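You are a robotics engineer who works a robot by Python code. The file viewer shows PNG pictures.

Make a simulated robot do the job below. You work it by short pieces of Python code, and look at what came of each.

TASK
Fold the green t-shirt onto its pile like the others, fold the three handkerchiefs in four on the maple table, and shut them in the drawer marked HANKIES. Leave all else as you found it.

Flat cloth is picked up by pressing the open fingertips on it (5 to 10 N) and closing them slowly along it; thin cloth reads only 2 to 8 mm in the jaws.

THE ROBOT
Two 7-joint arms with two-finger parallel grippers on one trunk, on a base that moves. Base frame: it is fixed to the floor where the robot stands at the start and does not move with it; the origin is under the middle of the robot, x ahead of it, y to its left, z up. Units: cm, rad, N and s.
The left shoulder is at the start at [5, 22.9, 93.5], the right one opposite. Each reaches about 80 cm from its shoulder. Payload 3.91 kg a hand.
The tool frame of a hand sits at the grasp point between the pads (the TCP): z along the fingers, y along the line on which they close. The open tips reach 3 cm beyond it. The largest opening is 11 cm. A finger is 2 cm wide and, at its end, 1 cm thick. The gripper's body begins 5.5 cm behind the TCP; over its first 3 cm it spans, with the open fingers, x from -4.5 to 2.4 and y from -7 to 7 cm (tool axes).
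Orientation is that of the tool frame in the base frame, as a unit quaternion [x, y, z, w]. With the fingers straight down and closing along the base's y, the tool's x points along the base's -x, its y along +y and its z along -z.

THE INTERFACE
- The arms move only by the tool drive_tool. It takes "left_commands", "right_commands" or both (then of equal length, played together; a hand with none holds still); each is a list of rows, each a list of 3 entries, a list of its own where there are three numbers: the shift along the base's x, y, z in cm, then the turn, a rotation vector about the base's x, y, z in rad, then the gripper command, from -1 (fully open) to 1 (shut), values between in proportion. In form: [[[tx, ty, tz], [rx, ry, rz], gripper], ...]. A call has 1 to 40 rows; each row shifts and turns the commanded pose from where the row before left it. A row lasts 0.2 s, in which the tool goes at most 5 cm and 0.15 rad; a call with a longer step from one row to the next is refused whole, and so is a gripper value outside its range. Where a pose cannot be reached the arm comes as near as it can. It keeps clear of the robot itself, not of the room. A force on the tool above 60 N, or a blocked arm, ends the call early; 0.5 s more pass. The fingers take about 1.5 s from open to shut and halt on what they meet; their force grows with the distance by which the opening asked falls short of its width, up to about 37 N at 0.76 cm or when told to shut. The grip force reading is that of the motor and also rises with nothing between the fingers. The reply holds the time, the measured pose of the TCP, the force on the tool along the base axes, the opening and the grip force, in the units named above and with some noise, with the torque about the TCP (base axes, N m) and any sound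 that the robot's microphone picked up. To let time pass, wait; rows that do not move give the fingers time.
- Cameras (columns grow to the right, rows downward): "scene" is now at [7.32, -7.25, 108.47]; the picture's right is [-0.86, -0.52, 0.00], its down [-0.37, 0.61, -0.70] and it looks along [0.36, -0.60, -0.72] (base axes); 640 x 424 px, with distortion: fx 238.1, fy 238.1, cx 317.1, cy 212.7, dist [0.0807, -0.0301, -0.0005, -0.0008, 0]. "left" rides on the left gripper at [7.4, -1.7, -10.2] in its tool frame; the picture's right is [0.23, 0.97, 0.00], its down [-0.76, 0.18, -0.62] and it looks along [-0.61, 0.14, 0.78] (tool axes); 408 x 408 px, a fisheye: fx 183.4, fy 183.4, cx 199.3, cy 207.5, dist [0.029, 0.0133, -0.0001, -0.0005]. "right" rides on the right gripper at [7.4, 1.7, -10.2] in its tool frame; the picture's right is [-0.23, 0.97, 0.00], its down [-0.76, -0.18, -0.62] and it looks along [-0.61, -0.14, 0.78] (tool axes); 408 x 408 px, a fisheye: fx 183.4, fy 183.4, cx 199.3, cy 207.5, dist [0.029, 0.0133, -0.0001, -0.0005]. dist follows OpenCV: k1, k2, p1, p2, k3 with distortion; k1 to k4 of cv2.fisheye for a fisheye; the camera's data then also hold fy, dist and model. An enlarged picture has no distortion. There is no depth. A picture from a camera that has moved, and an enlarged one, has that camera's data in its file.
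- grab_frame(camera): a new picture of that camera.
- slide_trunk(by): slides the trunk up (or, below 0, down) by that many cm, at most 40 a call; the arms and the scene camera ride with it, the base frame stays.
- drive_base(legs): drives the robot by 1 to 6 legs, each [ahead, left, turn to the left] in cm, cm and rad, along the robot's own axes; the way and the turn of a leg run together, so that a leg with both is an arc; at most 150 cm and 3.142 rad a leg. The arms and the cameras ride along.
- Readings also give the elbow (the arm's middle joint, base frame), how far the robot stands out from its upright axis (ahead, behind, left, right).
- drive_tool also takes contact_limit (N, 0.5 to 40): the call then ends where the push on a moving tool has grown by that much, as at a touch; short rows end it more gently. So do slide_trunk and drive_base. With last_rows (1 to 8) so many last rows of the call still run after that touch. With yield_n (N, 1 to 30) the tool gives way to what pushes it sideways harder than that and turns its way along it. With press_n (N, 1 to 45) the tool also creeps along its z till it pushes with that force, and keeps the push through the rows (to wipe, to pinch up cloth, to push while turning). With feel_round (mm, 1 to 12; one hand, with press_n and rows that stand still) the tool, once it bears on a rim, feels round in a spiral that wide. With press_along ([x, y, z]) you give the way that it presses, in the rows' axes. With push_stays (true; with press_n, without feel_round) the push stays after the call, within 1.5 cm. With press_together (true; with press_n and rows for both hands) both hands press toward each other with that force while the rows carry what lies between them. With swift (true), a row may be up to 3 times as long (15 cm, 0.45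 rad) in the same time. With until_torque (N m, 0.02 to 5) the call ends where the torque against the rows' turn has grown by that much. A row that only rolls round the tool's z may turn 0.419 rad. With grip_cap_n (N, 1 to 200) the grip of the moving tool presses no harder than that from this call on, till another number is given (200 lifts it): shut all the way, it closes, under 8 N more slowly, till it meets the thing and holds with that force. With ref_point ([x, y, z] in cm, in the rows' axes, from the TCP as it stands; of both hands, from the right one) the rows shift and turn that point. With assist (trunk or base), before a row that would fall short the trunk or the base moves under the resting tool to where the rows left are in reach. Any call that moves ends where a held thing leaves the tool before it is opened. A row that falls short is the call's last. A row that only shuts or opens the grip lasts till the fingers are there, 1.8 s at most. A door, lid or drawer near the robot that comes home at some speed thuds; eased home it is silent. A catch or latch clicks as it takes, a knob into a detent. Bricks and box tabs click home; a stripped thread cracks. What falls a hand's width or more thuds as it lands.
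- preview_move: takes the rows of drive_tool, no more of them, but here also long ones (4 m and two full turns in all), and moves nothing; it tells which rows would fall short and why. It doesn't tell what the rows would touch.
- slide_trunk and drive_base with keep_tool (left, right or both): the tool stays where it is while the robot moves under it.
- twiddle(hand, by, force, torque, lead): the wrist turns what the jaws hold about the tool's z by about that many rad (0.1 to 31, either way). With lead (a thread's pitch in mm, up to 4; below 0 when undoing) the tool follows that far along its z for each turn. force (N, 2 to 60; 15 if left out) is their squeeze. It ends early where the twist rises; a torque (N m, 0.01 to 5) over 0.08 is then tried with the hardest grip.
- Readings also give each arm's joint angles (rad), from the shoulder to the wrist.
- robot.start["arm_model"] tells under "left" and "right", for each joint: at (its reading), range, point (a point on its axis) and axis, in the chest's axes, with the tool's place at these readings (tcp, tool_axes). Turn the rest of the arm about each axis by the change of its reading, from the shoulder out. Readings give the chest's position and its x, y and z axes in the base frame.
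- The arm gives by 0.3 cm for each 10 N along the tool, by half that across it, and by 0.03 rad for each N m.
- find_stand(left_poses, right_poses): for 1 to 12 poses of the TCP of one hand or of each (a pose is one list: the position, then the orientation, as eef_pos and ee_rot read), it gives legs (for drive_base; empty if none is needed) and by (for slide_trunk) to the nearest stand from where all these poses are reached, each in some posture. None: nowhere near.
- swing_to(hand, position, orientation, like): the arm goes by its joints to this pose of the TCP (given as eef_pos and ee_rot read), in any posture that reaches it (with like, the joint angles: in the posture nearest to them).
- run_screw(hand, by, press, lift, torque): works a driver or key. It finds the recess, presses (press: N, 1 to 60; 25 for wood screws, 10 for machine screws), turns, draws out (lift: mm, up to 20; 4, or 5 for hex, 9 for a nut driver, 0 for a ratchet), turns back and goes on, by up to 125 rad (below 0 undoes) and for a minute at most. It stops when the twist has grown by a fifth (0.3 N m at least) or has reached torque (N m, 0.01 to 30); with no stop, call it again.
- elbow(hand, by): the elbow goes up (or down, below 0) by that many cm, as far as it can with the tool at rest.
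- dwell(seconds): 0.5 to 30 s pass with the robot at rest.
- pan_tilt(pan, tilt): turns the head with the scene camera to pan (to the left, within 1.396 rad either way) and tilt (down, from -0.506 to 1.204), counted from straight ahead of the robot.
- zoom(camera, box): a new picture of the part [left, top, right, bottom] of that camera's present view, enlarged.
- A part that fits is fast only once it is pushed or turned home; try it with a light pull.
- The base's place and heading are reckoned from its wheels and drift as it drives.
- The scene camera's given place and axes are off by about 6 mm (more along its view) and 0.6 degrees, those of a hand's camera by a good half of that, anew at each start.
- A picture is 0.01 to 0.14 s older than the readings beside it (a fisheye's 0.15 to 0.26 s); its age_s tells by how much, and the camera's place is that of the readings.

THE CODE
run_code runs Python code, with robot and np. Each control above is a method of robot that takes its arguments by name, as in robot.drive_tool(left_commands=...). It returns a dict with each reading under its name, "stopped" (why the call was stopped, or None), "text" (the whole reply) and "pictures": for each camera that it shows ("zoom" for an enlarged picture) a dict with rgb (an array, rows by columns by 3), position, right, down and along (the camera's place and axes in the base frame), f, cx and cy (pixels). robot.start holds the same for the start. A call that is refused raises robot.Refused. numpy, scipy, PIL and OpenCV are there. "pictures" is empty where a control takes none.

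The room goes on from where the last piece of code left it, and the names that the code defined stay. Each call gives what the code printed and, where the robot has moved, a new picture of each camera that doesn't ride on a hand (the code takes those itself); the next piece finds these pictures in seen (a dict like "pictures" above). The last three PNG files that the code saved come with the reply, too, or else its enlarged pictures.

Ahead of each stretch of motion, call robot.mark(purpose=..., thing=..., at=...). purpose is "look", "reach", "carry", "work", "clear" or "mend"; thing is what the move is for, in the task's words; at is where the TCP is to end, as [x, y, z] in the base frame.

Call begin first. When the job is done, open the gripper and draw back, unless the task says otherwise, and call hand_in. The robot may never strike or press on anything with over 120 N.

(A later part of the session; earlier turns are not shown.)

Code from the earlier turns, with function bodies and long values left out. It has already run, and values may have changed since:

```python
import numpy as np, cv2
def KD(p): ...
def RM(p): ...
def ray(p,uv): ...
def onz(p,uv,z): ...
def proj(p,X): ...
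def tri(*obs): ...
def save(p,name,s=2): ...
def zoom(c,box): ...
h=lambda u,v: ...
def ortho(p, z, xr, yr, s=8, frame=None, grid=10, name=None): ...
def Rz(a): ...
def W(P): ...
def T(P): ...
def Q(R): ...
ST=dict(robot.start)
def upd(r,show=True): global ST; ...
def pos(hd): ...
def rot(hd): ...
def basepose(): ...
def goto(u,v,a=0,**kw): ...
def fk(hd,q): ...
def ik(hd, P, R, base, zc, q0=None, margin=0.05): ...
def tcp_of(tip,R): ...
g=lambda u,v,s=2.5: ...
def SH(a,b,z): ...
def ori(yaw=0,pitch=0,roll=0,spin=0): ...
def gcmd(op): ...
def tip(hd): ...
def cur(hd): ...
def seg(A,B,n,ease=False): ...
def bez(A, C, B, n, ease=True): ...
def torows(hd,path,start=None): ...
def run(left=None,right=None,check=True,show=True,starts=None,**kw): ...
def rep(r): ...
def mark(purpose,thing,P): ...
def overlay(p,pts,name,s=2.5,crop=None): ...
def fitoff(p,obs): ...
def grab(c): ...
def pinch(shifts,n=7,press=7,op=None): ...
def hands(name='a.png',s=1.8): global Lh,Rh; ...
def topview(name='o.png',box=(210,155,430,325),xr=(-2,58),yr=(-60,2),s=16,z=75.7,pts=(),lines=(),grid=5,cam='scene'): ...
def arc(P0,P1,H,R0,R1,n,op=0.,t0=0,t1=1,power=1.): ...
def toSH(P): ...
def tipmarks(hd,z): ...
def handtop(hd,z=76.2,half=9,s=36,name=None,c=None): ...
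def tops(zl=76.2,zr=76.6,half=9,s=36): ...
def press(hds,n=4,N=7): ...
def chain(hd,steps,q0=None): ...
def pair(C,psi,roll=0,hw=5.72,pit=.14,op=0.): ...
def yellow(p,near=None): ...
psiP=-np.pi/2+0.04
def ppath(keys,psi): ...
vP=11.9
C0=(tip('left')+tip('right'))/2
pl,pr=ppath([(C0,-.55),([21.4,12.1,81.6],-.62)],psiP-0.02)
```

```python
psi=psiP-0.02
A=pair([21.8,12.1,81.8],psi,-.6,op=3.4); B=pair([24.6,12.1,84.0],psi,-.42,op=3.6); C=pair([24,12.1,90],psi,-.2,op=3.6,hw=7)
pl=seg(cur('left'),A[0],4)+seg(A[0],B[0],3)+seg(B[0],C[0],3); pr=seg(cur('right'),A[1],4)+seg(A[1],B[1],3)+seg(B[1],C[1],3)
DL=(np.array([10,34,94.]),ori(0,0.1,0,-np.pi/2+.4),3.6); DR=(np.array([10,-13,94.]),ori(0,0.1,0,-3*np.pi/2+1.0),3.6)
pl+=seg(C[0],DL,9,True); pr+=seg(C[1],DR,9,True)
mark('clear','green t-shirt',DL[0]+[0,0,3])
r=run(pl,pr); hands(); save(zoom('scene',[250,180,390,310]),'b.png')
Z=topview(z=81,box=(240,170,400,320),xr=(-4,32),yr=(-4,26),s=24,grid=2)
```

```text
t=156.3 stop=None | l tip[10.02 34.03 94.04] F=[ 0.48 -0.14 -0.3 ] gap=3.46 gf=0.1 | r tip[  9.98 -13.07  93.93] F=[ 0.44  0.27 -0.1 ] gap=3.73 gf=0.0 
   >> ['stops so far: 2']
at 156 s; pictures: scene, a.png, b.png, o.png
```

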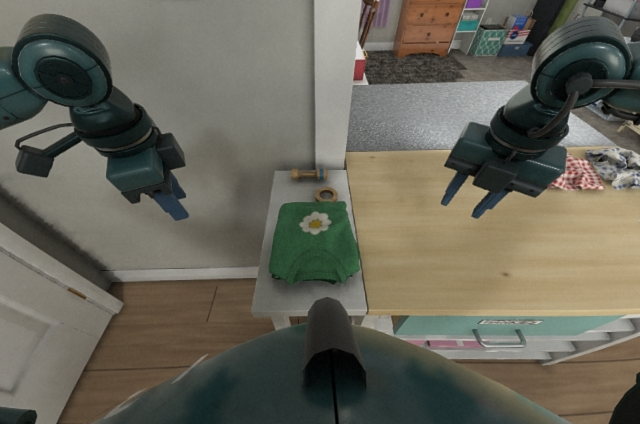

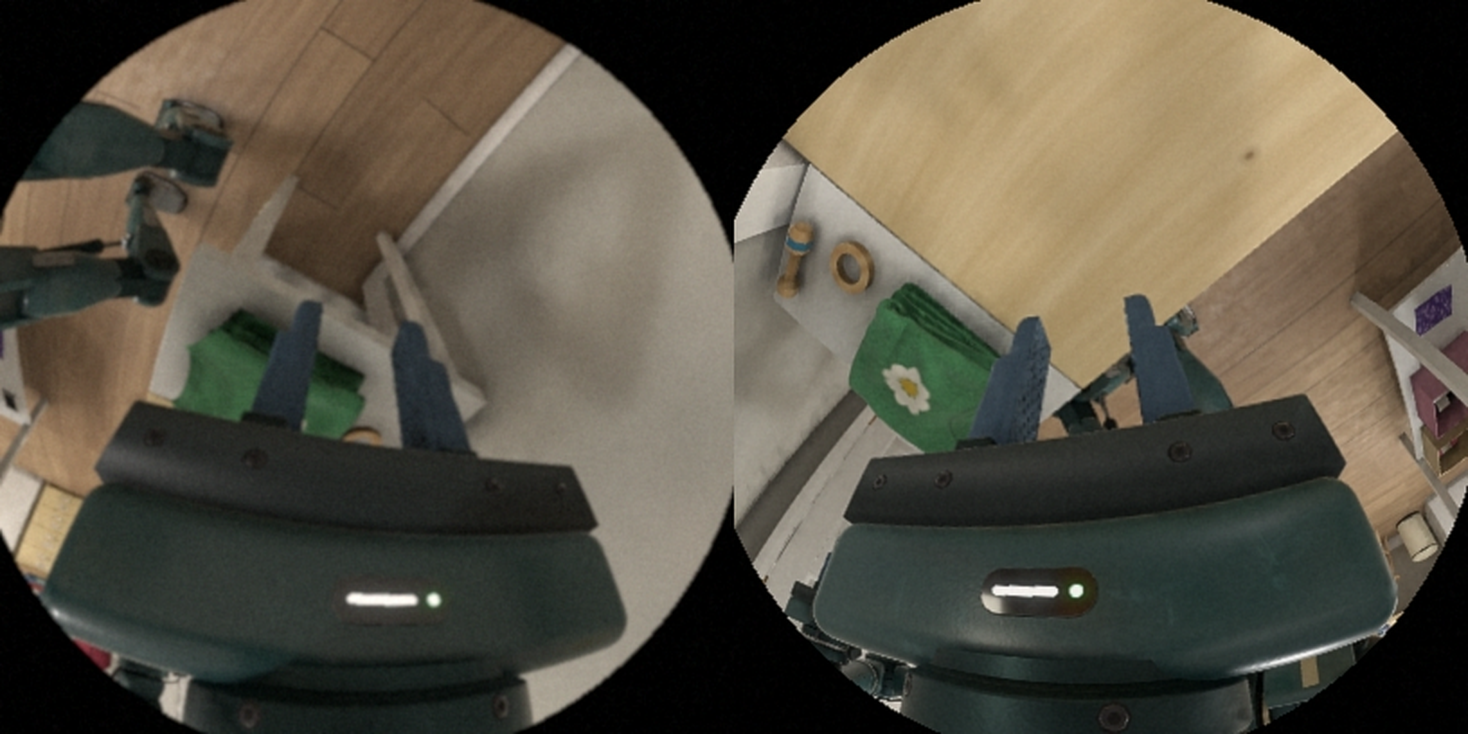

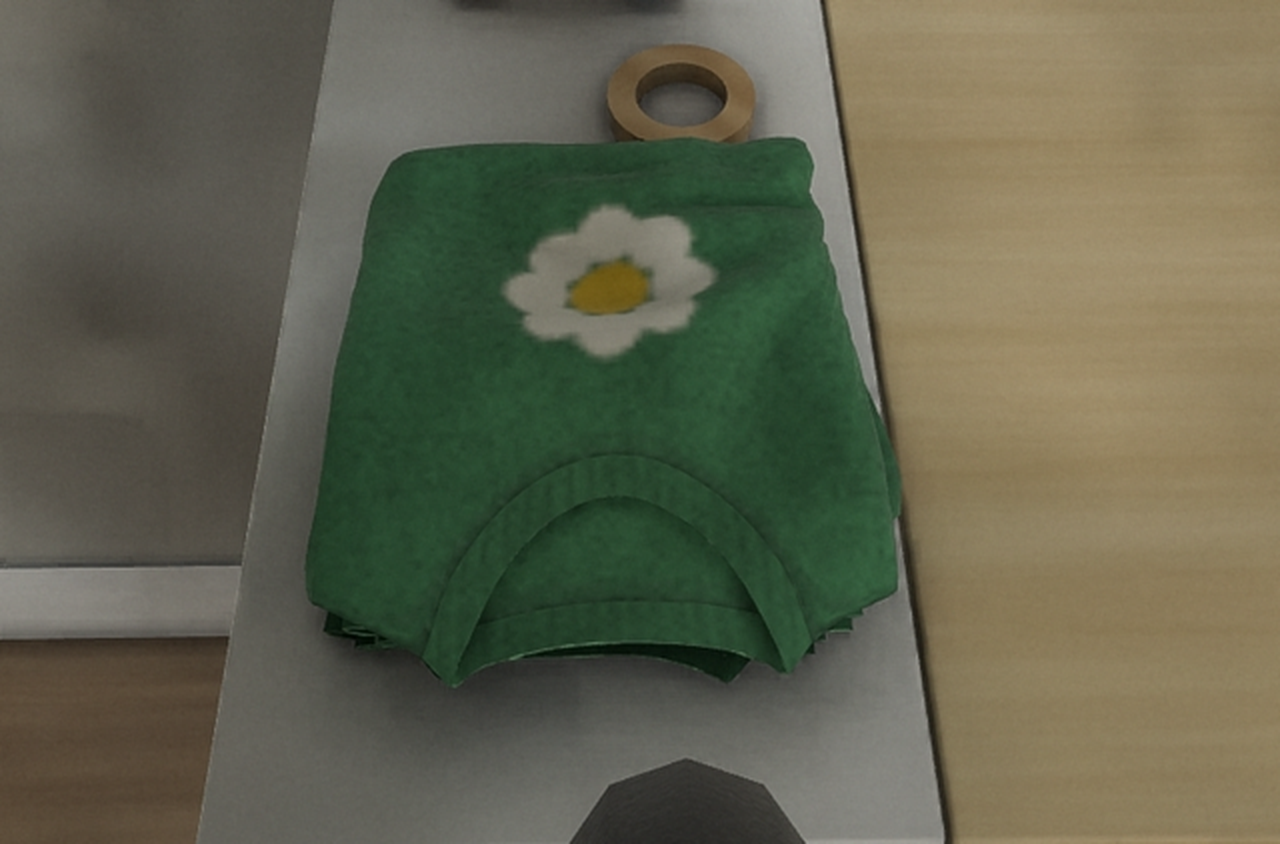

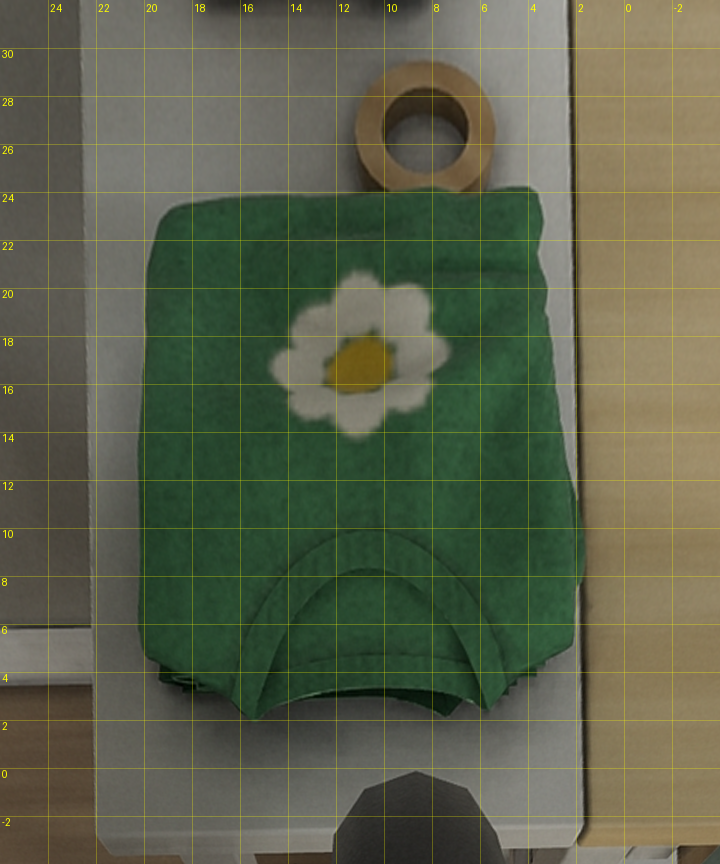

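```python
mark('reach','handkerchiefs',[10,-82,97])
r=goto(-27.0,-60)
S3=grab('scene'); print(T(S3['position']))
def boxof(p,pts,m=6):
    uv=proj(p,W(np.array(pts,float))); return [max(0,int(uv[:,0].min()-m)),max(0,int(uv[:,1].min()-m)),min(639,int(uv[:,0].max()+m)),min(423,int(uv[:,1].max()+m))]
def look(u0,u1,v0,v1,name,s=2):
    p=grab('scene'); Z=zoom('scene',boxof(p,[[u,v,z] for u in(u0,u1) for v in(v0,v1) for z in(76,79)],2)); save(Z,name,s); return Z
Zr=look(33,54,-76,-50,'a.png'); Zw=look(33,54,-94,-72,'b.png'); Zb=look(5,28,-94,-69,'c.png')
```

```text
t=162.8 stop=None | l tip[ 11.34 -38.02  94.02] F=[ 0.55 -0.33 -0.3 ] gap=3.46 gf=0.1 | r tip[ 11.1  -85.06  93.92] F=[ 0.88  0.21 -0.3 ] gap=3.73 gf=0.0 
   >> ['stops so far: 2']
base (array([-27.45, -61.48]), 0.0020000000000000018) [45.0, 30.0, 55.0, 55.0]
[-16.46 -61.57 124.06]
at 163 s; pictures: scene, a.png, b.png, c.png
```

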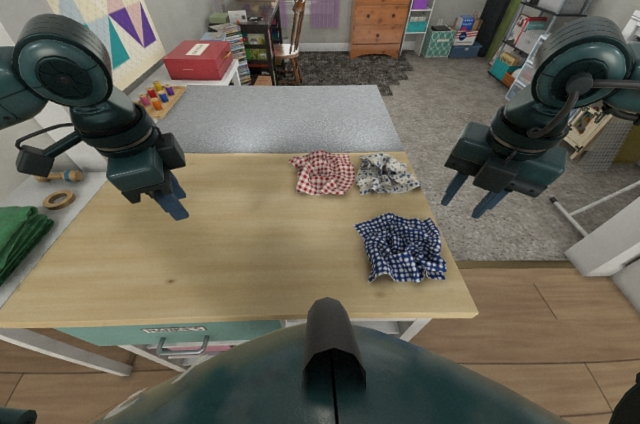

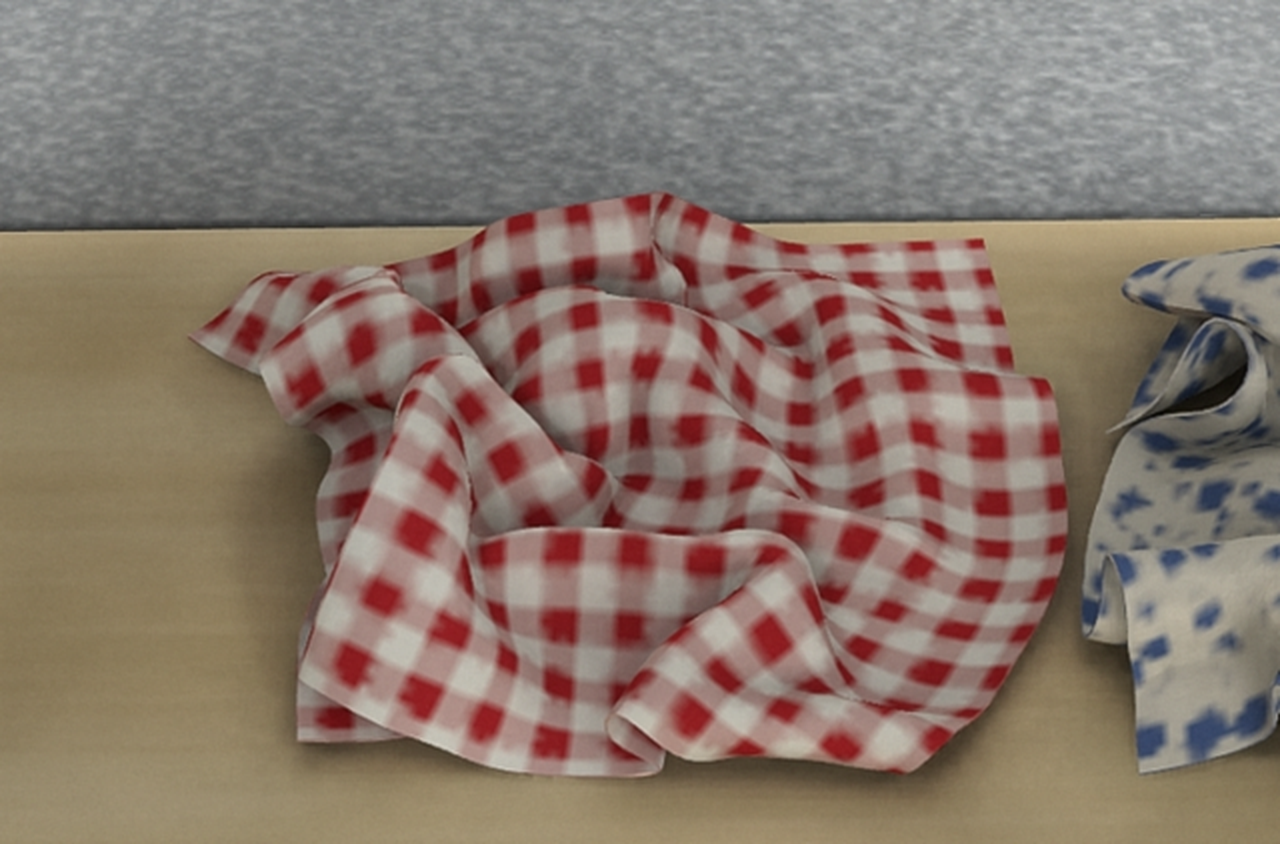

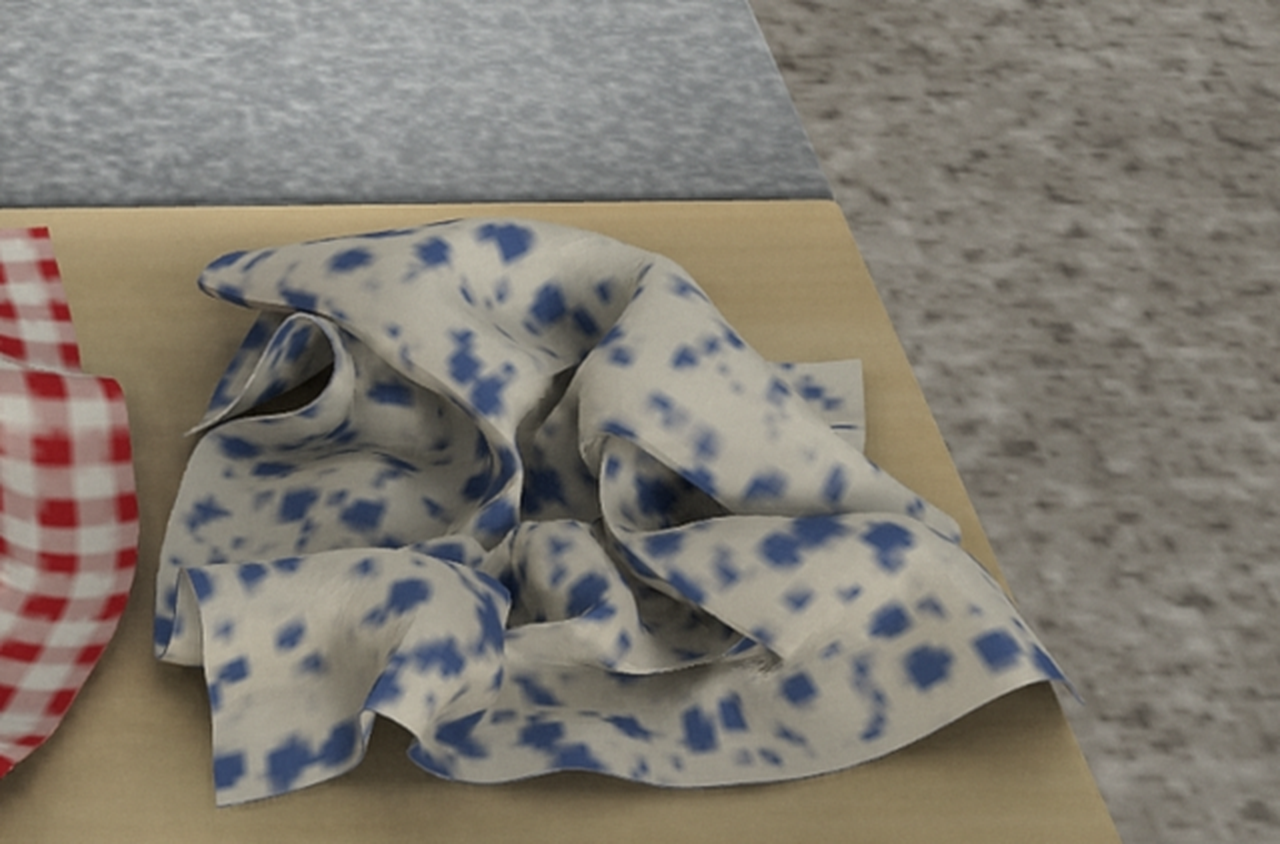

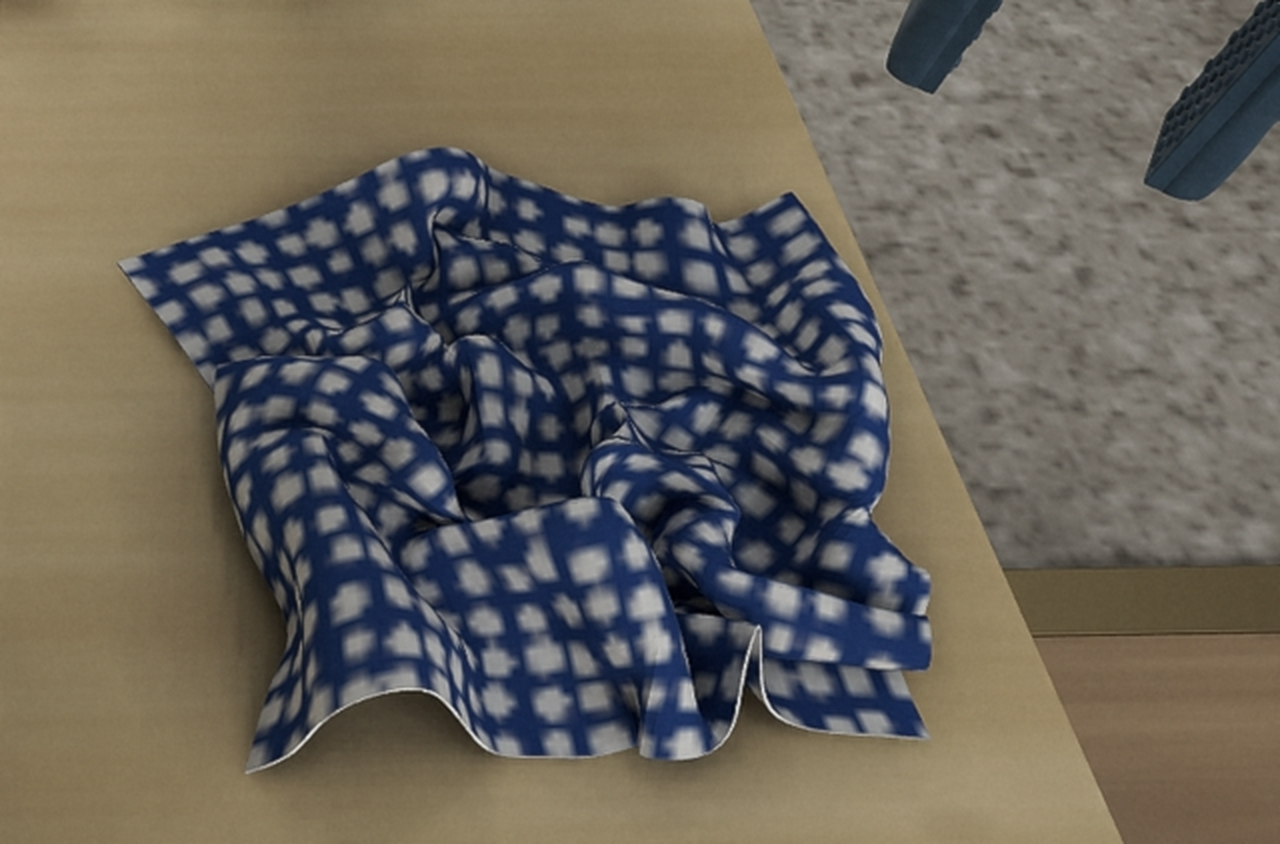

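```python
print('blue',T(onz(Zb,[h(118,264),h(792,192),h(929,739),h(246,773),h(240,225),h(722,222),h(180,345),h(840,255)],76.3)))
print('red',T(onz(Zr,[h(189,337),h(984,239),h(910,772),h(298,742)],76.3)))
print('white',T(onz(Zw,[h(217,806),h(1085,707),h(862,359),h(186,436)],76.3)))
ortho(Zb,76.5,(3,30),(-95,-66),32,frame=W,name='a.png',grid=2);
ortho(Zr,76.5,(30,57),(-77,-48),32,frame=W,name='b.png',grid=2);
ortho(Zw,76.5,(30,57),(-96,-68),32,frame=W,name='c.png',grid=2);
```

```text
blue [[ 21.2  -70.55  76.3 ]
 [ 23.9  -90.56  76.3 ]
 [  6.74 -88.59  76.3 ]
 [  5.85 -72.1   76.3 ]
 [ 22.64 -74.22  76.3 ]
 [ 22.77 -88.18  76.3 ]
 [ 18.36 -71.99  76.3 ]
 [ 21.55 -91.21  76.3 ]]
red [[ 47.84 -51.71  76.3 ]
 [ 52.03 -72.02  76.3 ]
 [ 32.3  -68.74  76.3 ]
 [ 33.22 -55.33  76.3 ]]
white [[ 32.28 -73.74  76.3 ]
 [ 35.22 -92.04  76.3 ]
 [ 46.93 -90.29  76.3 ]
 [ 44.11 -74.44  76.3 ]]
at 163 s; pictures: a.png, b.png, c.png
```

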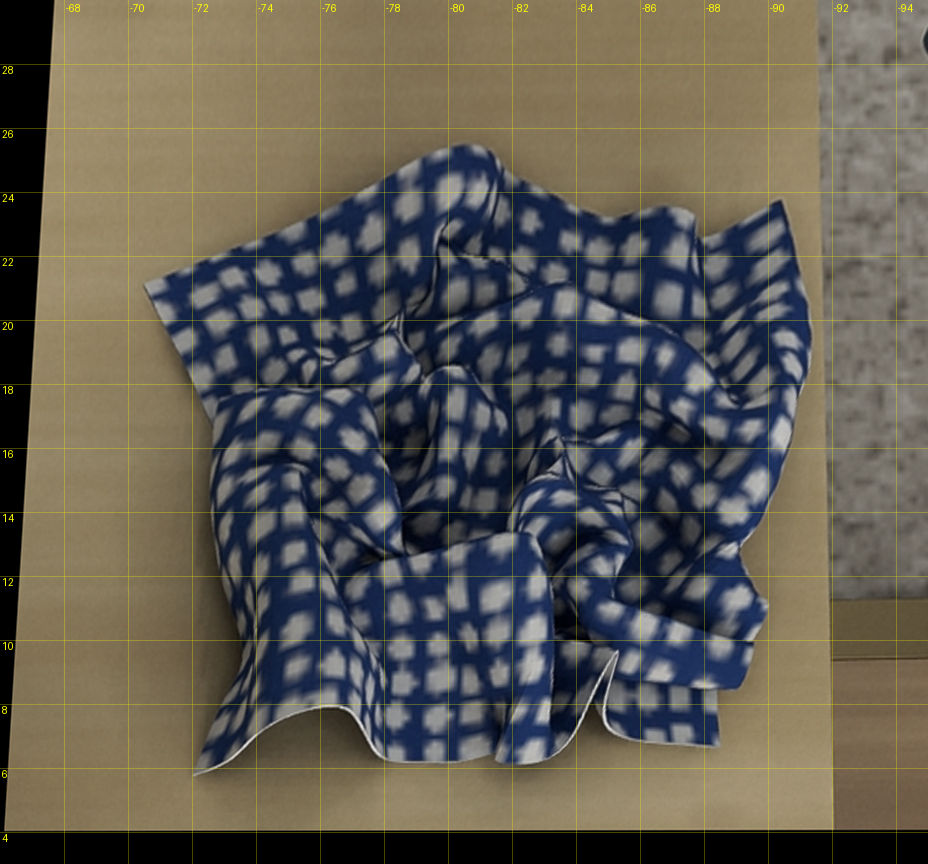

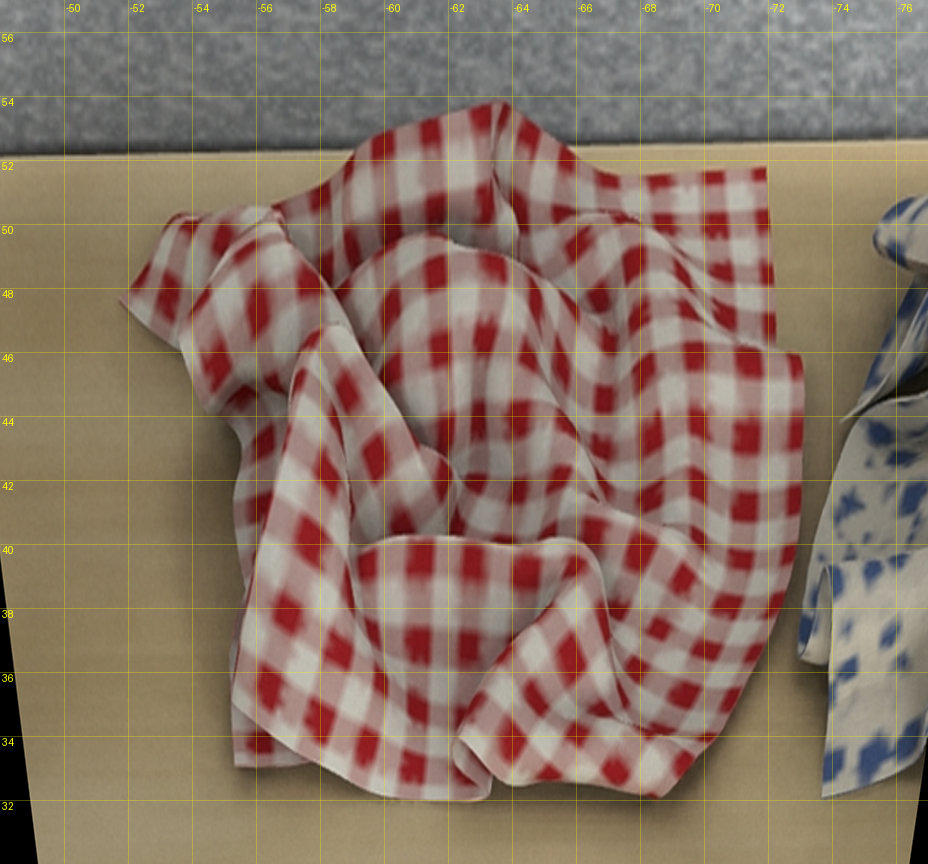

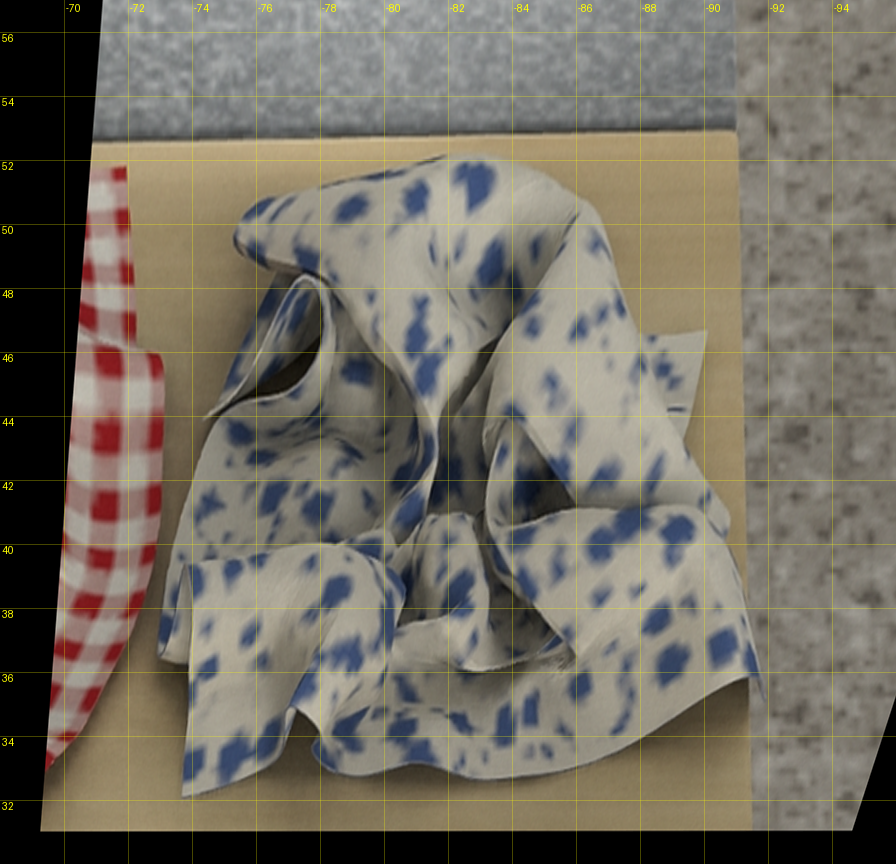

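```python
yb=0.42; n_=np.array([np.cos(yb),np.sin(yb),0])
RL=ori(yb,-0.02,-0.03,-np.pi/2); RR=ori(yb,-0.02,0.12,-np.pi/2)
gl=(np.array([21.9,-72.1+.6,80.])-0.2*n_,RL,3.2); gr=(np.array([23.3+.2,-89.3+.3,80.])-0.2*n_,RR,3.2)
mark('reach','blue handkerchief, far corners',gl[0]+[0,0,3])
pl=bez(cur('left'),[[21,-68,92]],gl,22); pr=bez(cur('right'),[[23,-90,94]],gr,22)
r=run(pl,pr); tops(76.1,76.3,half=7,s=46); hands(); print(ST['left_joint angles'],ST['right_joint angles'])
```

```text
t=167.7 stop=None | l tip[ 21.7  -71.55  80.04] F=[0.28 0.1  0.  ] gap=3.14 gf=0.1 | r tip[ 23.34 -89.01  80.07] F=[0.1  0.89 0.4 ] gap=3.14 gf=0.1 
   >> ['stops so far: 2']
[1.389, -0.127, -1.543, 1.004, 1.415, -1.485, -0.024] [1.559, 0.843, -1.792, 1.442, -1.422, 1.339, -1.417]
at 168 s; pictures: scene, o.png, a.png
```

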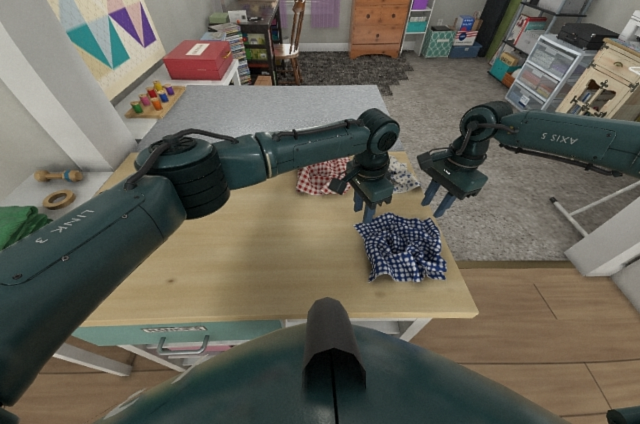

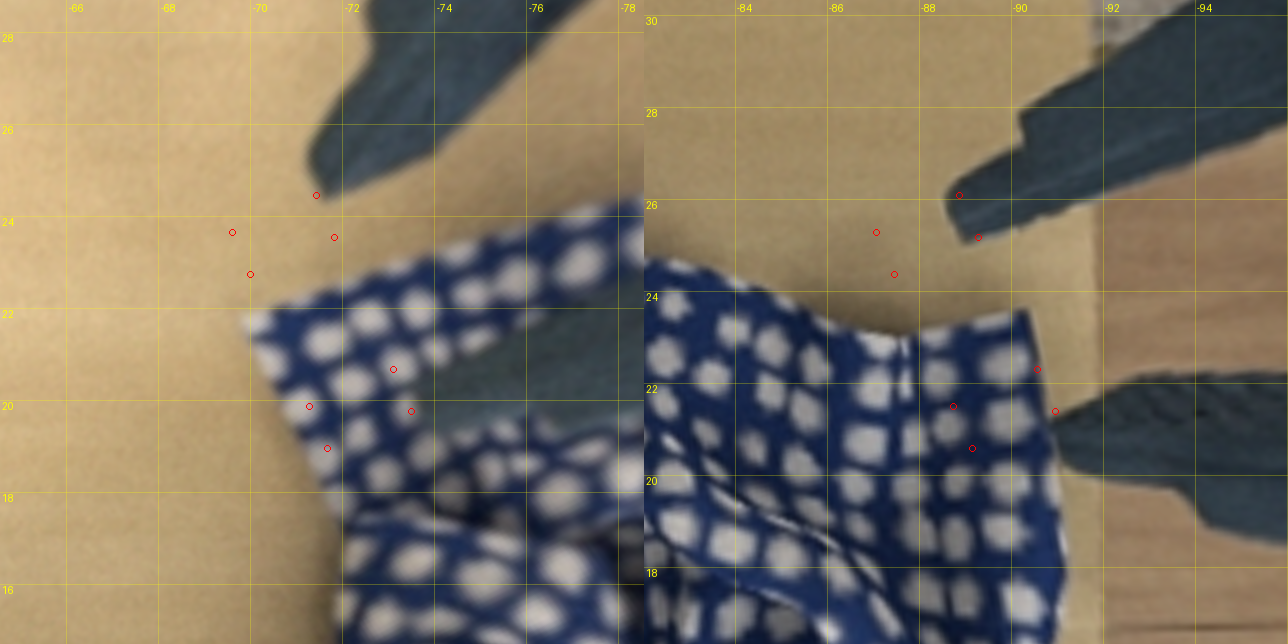

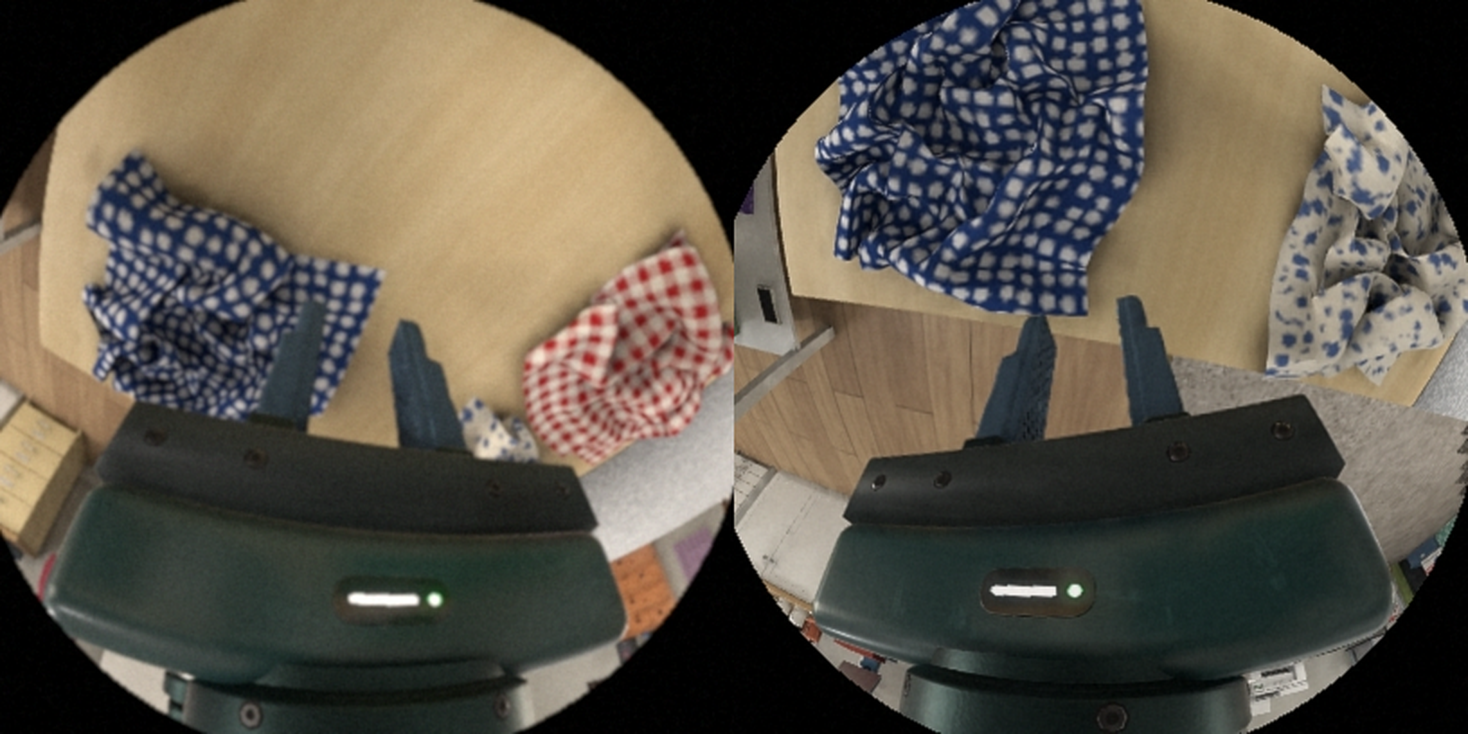

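```python
def nvec(a): return np.array([np.cos(a),np.sin(a),0])
RL=ori(0.35,-0.02,-0.03,-np.pi/2); RR=ori(0.23,-0.02,0.10,-np.pi/2)
gl=(np.array([22.1,-71.5,76.6]),RL,3.2); gr=(np.array([23.15,-88.9,76.8]),RR,3.2)
mark('work','blue handkerchief, pinch far corners',gl[0]+[-1.4,0,2.5])
r=run(seg(cur('left'),gl,4),seg(cur('right'),gr,4))
r=press(['left','right'],5)
r=pinch({'left':-1.4*nvec(.35),'right':-1.4*nvec(.23)},n=6); hands()
```

```text
t=169.0 stop=None | l tip[ 22.06 -71.54  76.53] F=[ 0.26 -0.12 -0.2 ] gap=3.14 gf=0.0 | r tip[ 23.12 -88.93  76.77] F=[-0.11  0.6   0.3 ] gap=3.14 gf=0.1 
   >> ['stops so far: 2']
t=170.3 stop=None | l tip[ 22.09 -71.49  75.92] F=[1.44 0.42 8.3 ] gap=3.14 gf=0.0 | r tip[ 23.12 -88.92  76.22] F=[-0.23  0.34  6.4 ] gap=3.14 gf=0.3 
   >> ['stops so far: 2']
t=172.2 stop=None | l tip[ 20.87 -71.94  75.97] F=[ 1.84 -0.07  5.7 ] gap=0.82 gf=13.5 | r tip[ 21.82 -89.14  76.24] F=[1.78 0.97 5.9 ] gap=0.17 gf=36.9 
   >> ['stops so far: 2']
at 172 s; pictures: scene, a.png
```

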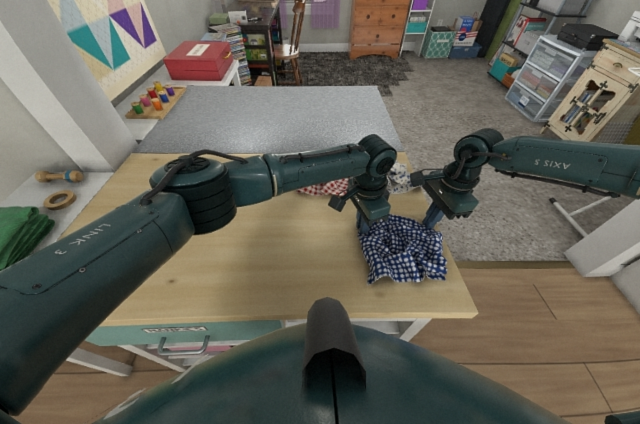

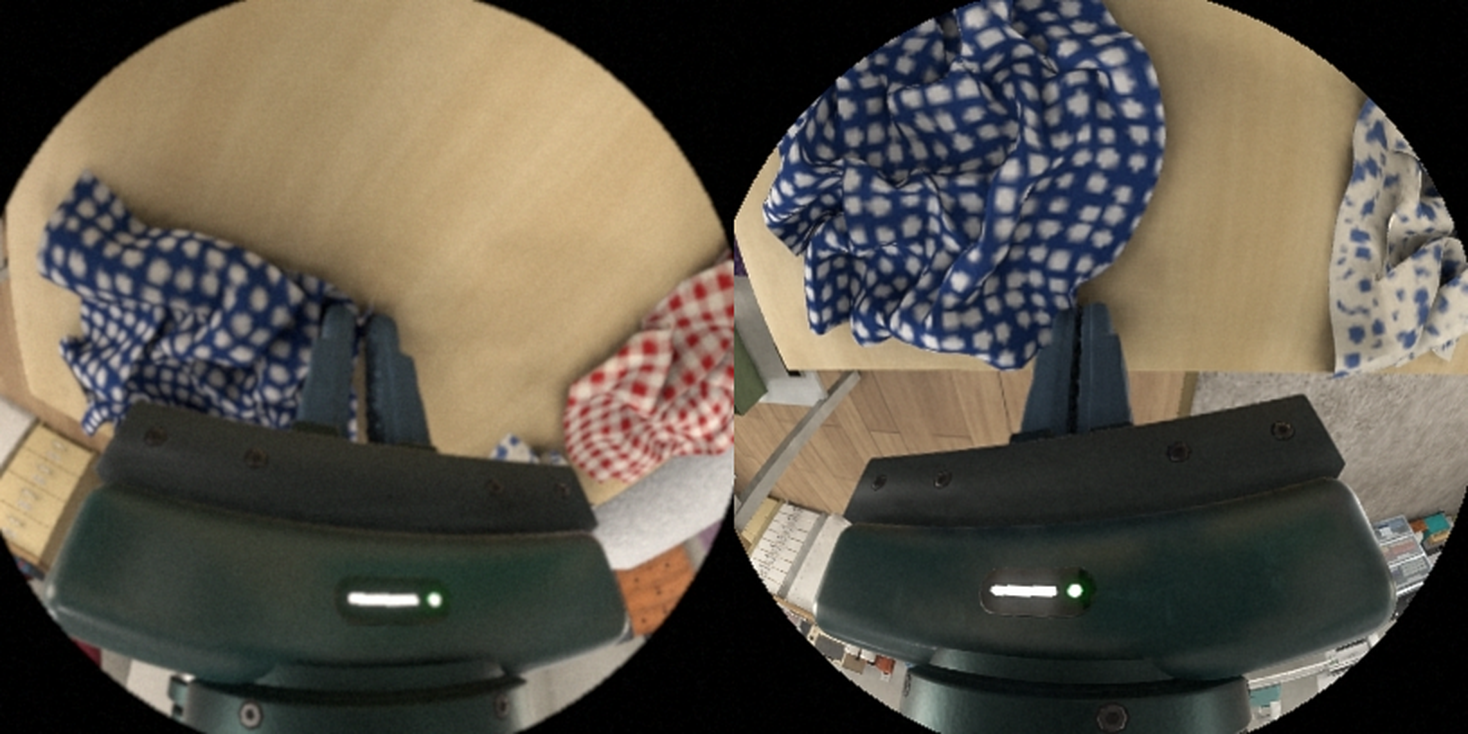

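```python
save(zoom('left',[160,140,240,220]),'a.png',2); save(zoom('scene',[345,190,400,240]),'b.png',2)
```

```text
at 172 s; pictures: a.png, b.png
```

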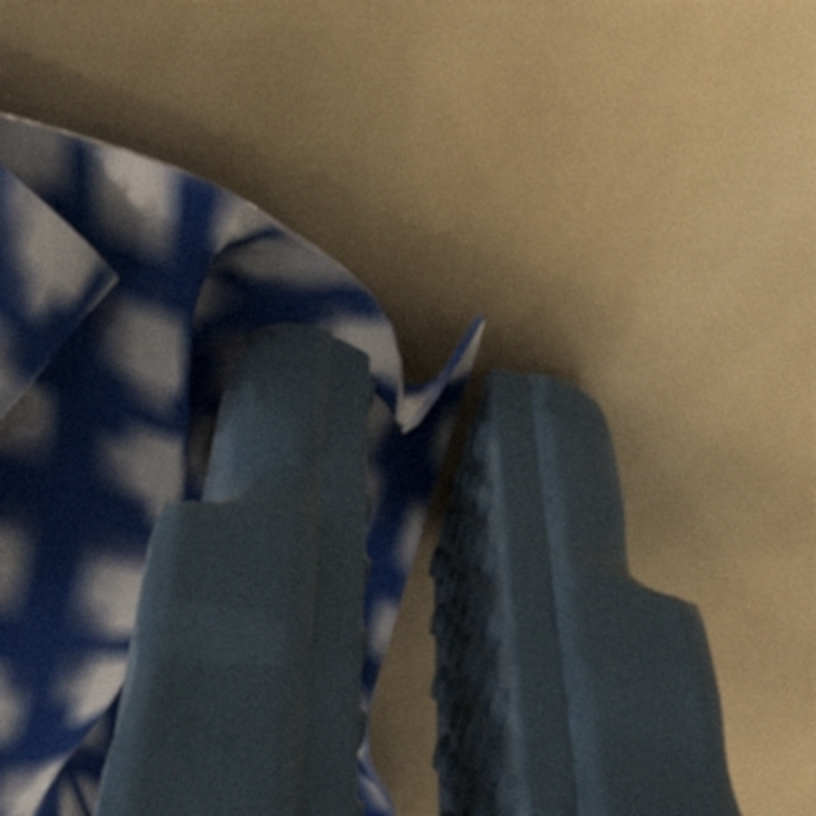

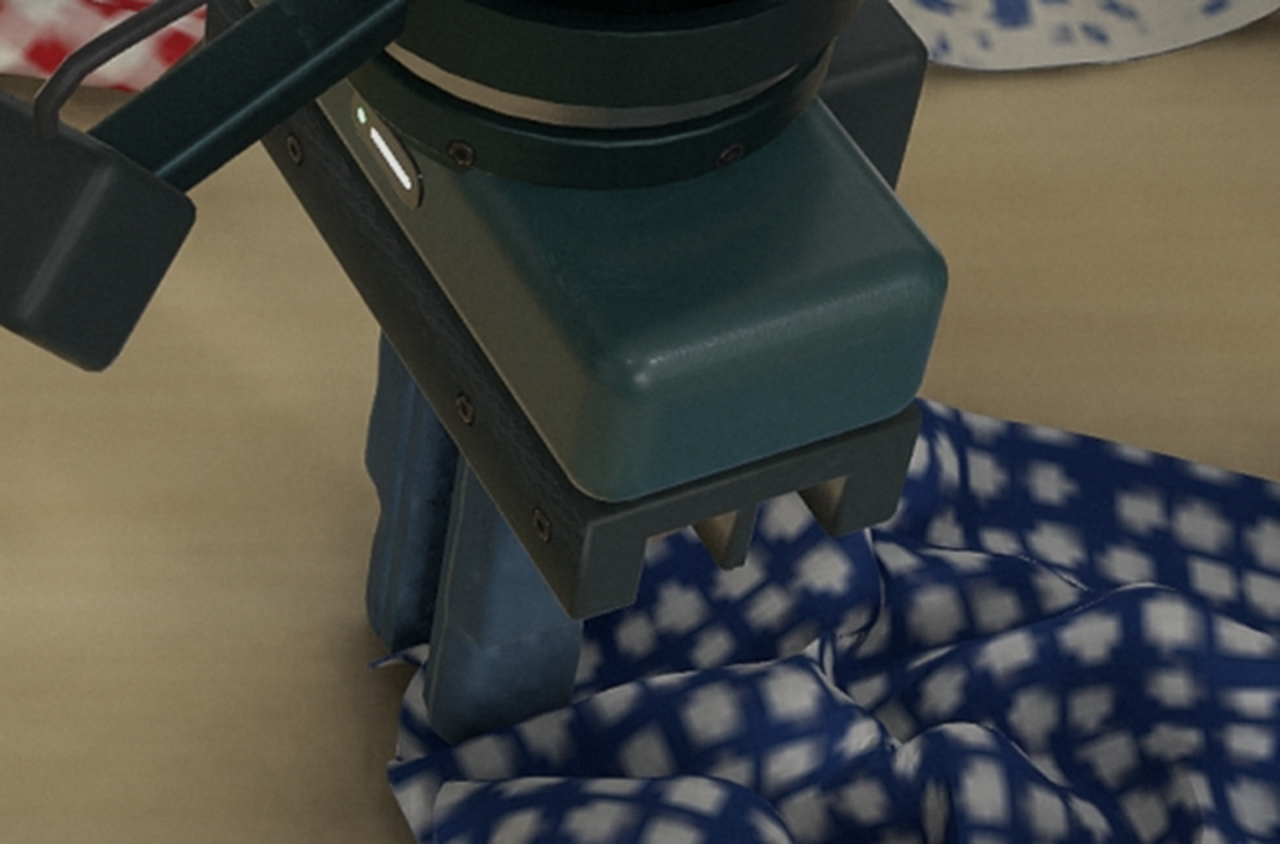

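```python
r=upd(robot.drive_tool(left_commands=[[[0,0,0],[0,0,0],1]]*2)); print(r['text'])
```

```text
t=172.7 stop=None | l tip[ 20.87 -71.94  75.97] F=[1.67 0.08 5.8 ] gap=0.82 gf=13.0 | r tip[ 21.83 -89.13  76.24] F=[1.72 0.84 5.7 ] gap=0.17 gf=37.3 
   >> ['stops so far: 2']
time: 172.7
left_eef_pos: [39.49, -92.13, 78.97]
left_ee_rot: [0.707, 0.707, -0.018, 0.006]
left_contact_force: [1.6, -0.5, 5.8]
left_mean force: [1.63, -0.6, 5.88]
left_wrist_torque: [0.05, 0.04, 0.0]
left_finger_gap: 0.82
left_grip_force: 13.0
left_joint angles: [1.311, -0.145, -1.576, 0.977, 1.36, -1.424, -0.089]
left_elbow: [35.31, -62.09, 101.81]
right_eef_pos: [34.44, -109.0, 79.23]
right_ee_rot: [0.748, 0.661, 0.032, -0.036]
right_contact_force: [1.9, 0.2, 5.7]
right_mean force: [1.93, 0.28, 5.72]
right_wrist_torque: [-0.06, 0.05, 0.0]
right_finger_gap: 0.17
right_grip_force: 37.3
right_joint angles: [1.506, 0.871, -1.845, 1.513, -1.496, 1.22, -1.176]
right_elbow: [6.79, -117.5, 107.71]
left joints allow a turn about the tool's z of: [2.793, -3.142]
trunk travel left (down, up): [-31.5, 18.8]
robot x, y, heading: [-2.38, -65.83, -0.348]
stands out: [56.0, 30.0, 30.0, 52.0]
chest position: [-2.6, -65.77, 109.61]
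chest axes: [[0.9403, -0.3403, 0.0007], [0.3403, 0.9403, -0.0004], [-0.0005, 0.0006, 1.0]]
head pan, tilt: [-0.002, 0.85]
stops so far: 2
at 173 s; pictures: scene
```

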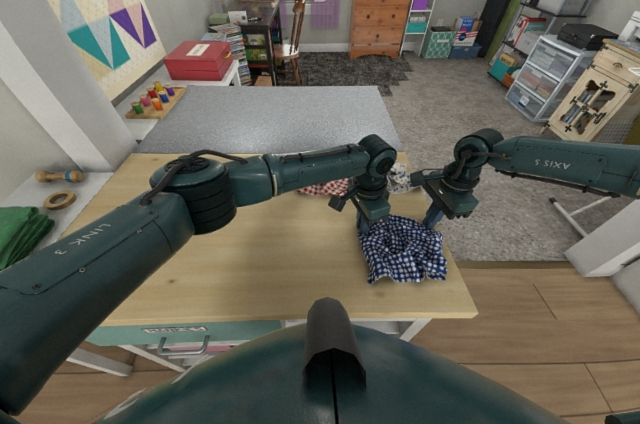

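```python
mark('mend','blue handkerchief, close left jaws on the corner',tip('left')+[0,0,3])
r=upd(robot.drive_tool(left_commands=[[[0,0,0.08],[0,0,0],gcmd(1.3)],[[0,0,0],[0,0,0],gcmd(1.3)],[[0,0,0],[0,0,0],1],[[0,0,0],[0,0,0],1]]))
save(zoom('left',[160,140,240,220]),'a.png',2)
```

```text
t=183.3 stop=None | l tip[ 20.69 -72.07  75.97] F=[-0.85 -0.31  6.1 ] gap=0.17 gf=13.6 | r tip[ 21.79 -89.14  76.24] F=[1.65 1.03 5.5 ] gap=0.17 gf=36.7 
   >> ['stops so far: 2']
at 183 s; pictures: scene, a.png
```

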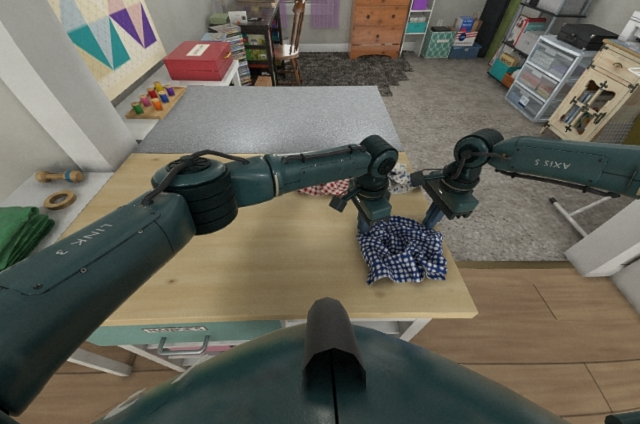

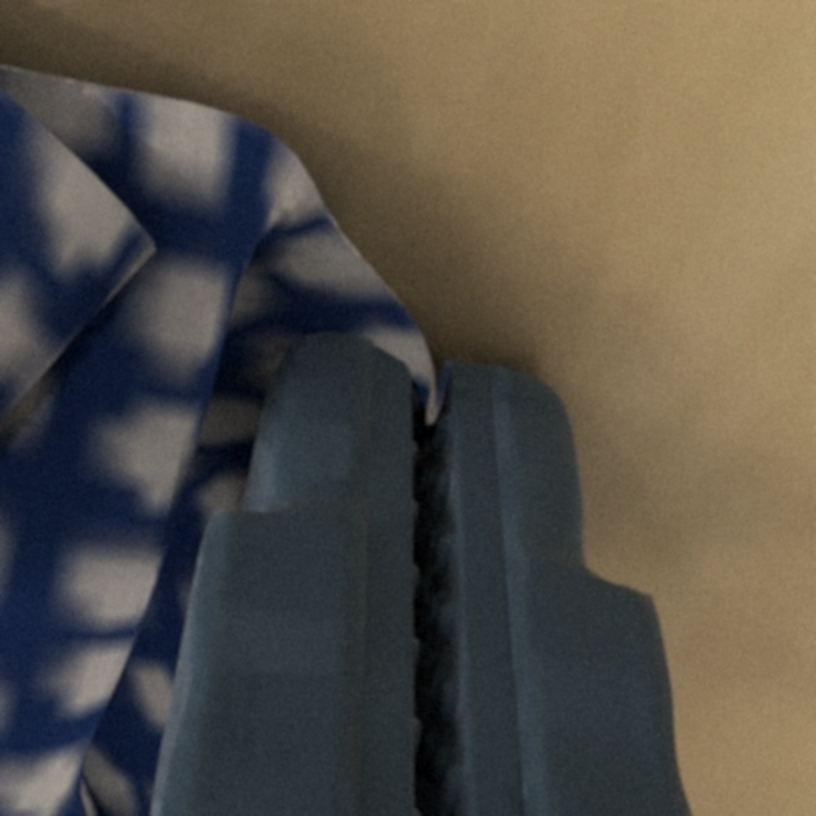

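```python
def hpair(C,hw,pitch=0,yaw=0,op=0.,lean=0.05,dz=0.2):
    C=np.array(C,float); e=np.array([-np.sin(yaw),np.cos(yaw),0])
    return (C+hw*e,ori(yaw,pitch,-lean,-np.pi/2),op),(C-hw*e+[0,0,dz],ori(yaw,pitch,lean,-np.pi/2),op)
A,B=hpair([12,-62,103],9.7,-0.05)
mark('carry','blue handkerchief, shake out and hang',A[0]+[0,0,3])
pl=bez(cur('left'),[[19,-70.5,92],[14,-62,103]],A,18); pr=bez(cur('right'),[[19.5,-89.5,92],[14.2,-81.3,103]],B,18)
print([round(float(np.linalg.norm(a[0]-b[0])),1) for a,b in zip(pl,pr)])
r=run(pl,pr); hands(); save(zoom('scene',[220,100,440,330]),'b.png')
```

```text
[17.3, 17.5, 17.7, 18.0, 18.2, 18.4, 18.6, 18.8, 18.9, 19.0, 19.1, 19.2, 19.3, 19.3, 19.4, 19.4, 19.4, 19.4]
t=187.4 stop=None | l tip[ 12.06 -52.22 102.72] F=[ 0.35 -0.09 -0.3 ] gap=0.17 gf=13.3 | r tip[ 11.95 -71.78 102.84] F=[ 0.09  0.35 -0.1 ] gap=0.17 gf=37.2 
   >> ['stops so far: 2']
at 188 s; pictures: scene, a.png, b.png
```

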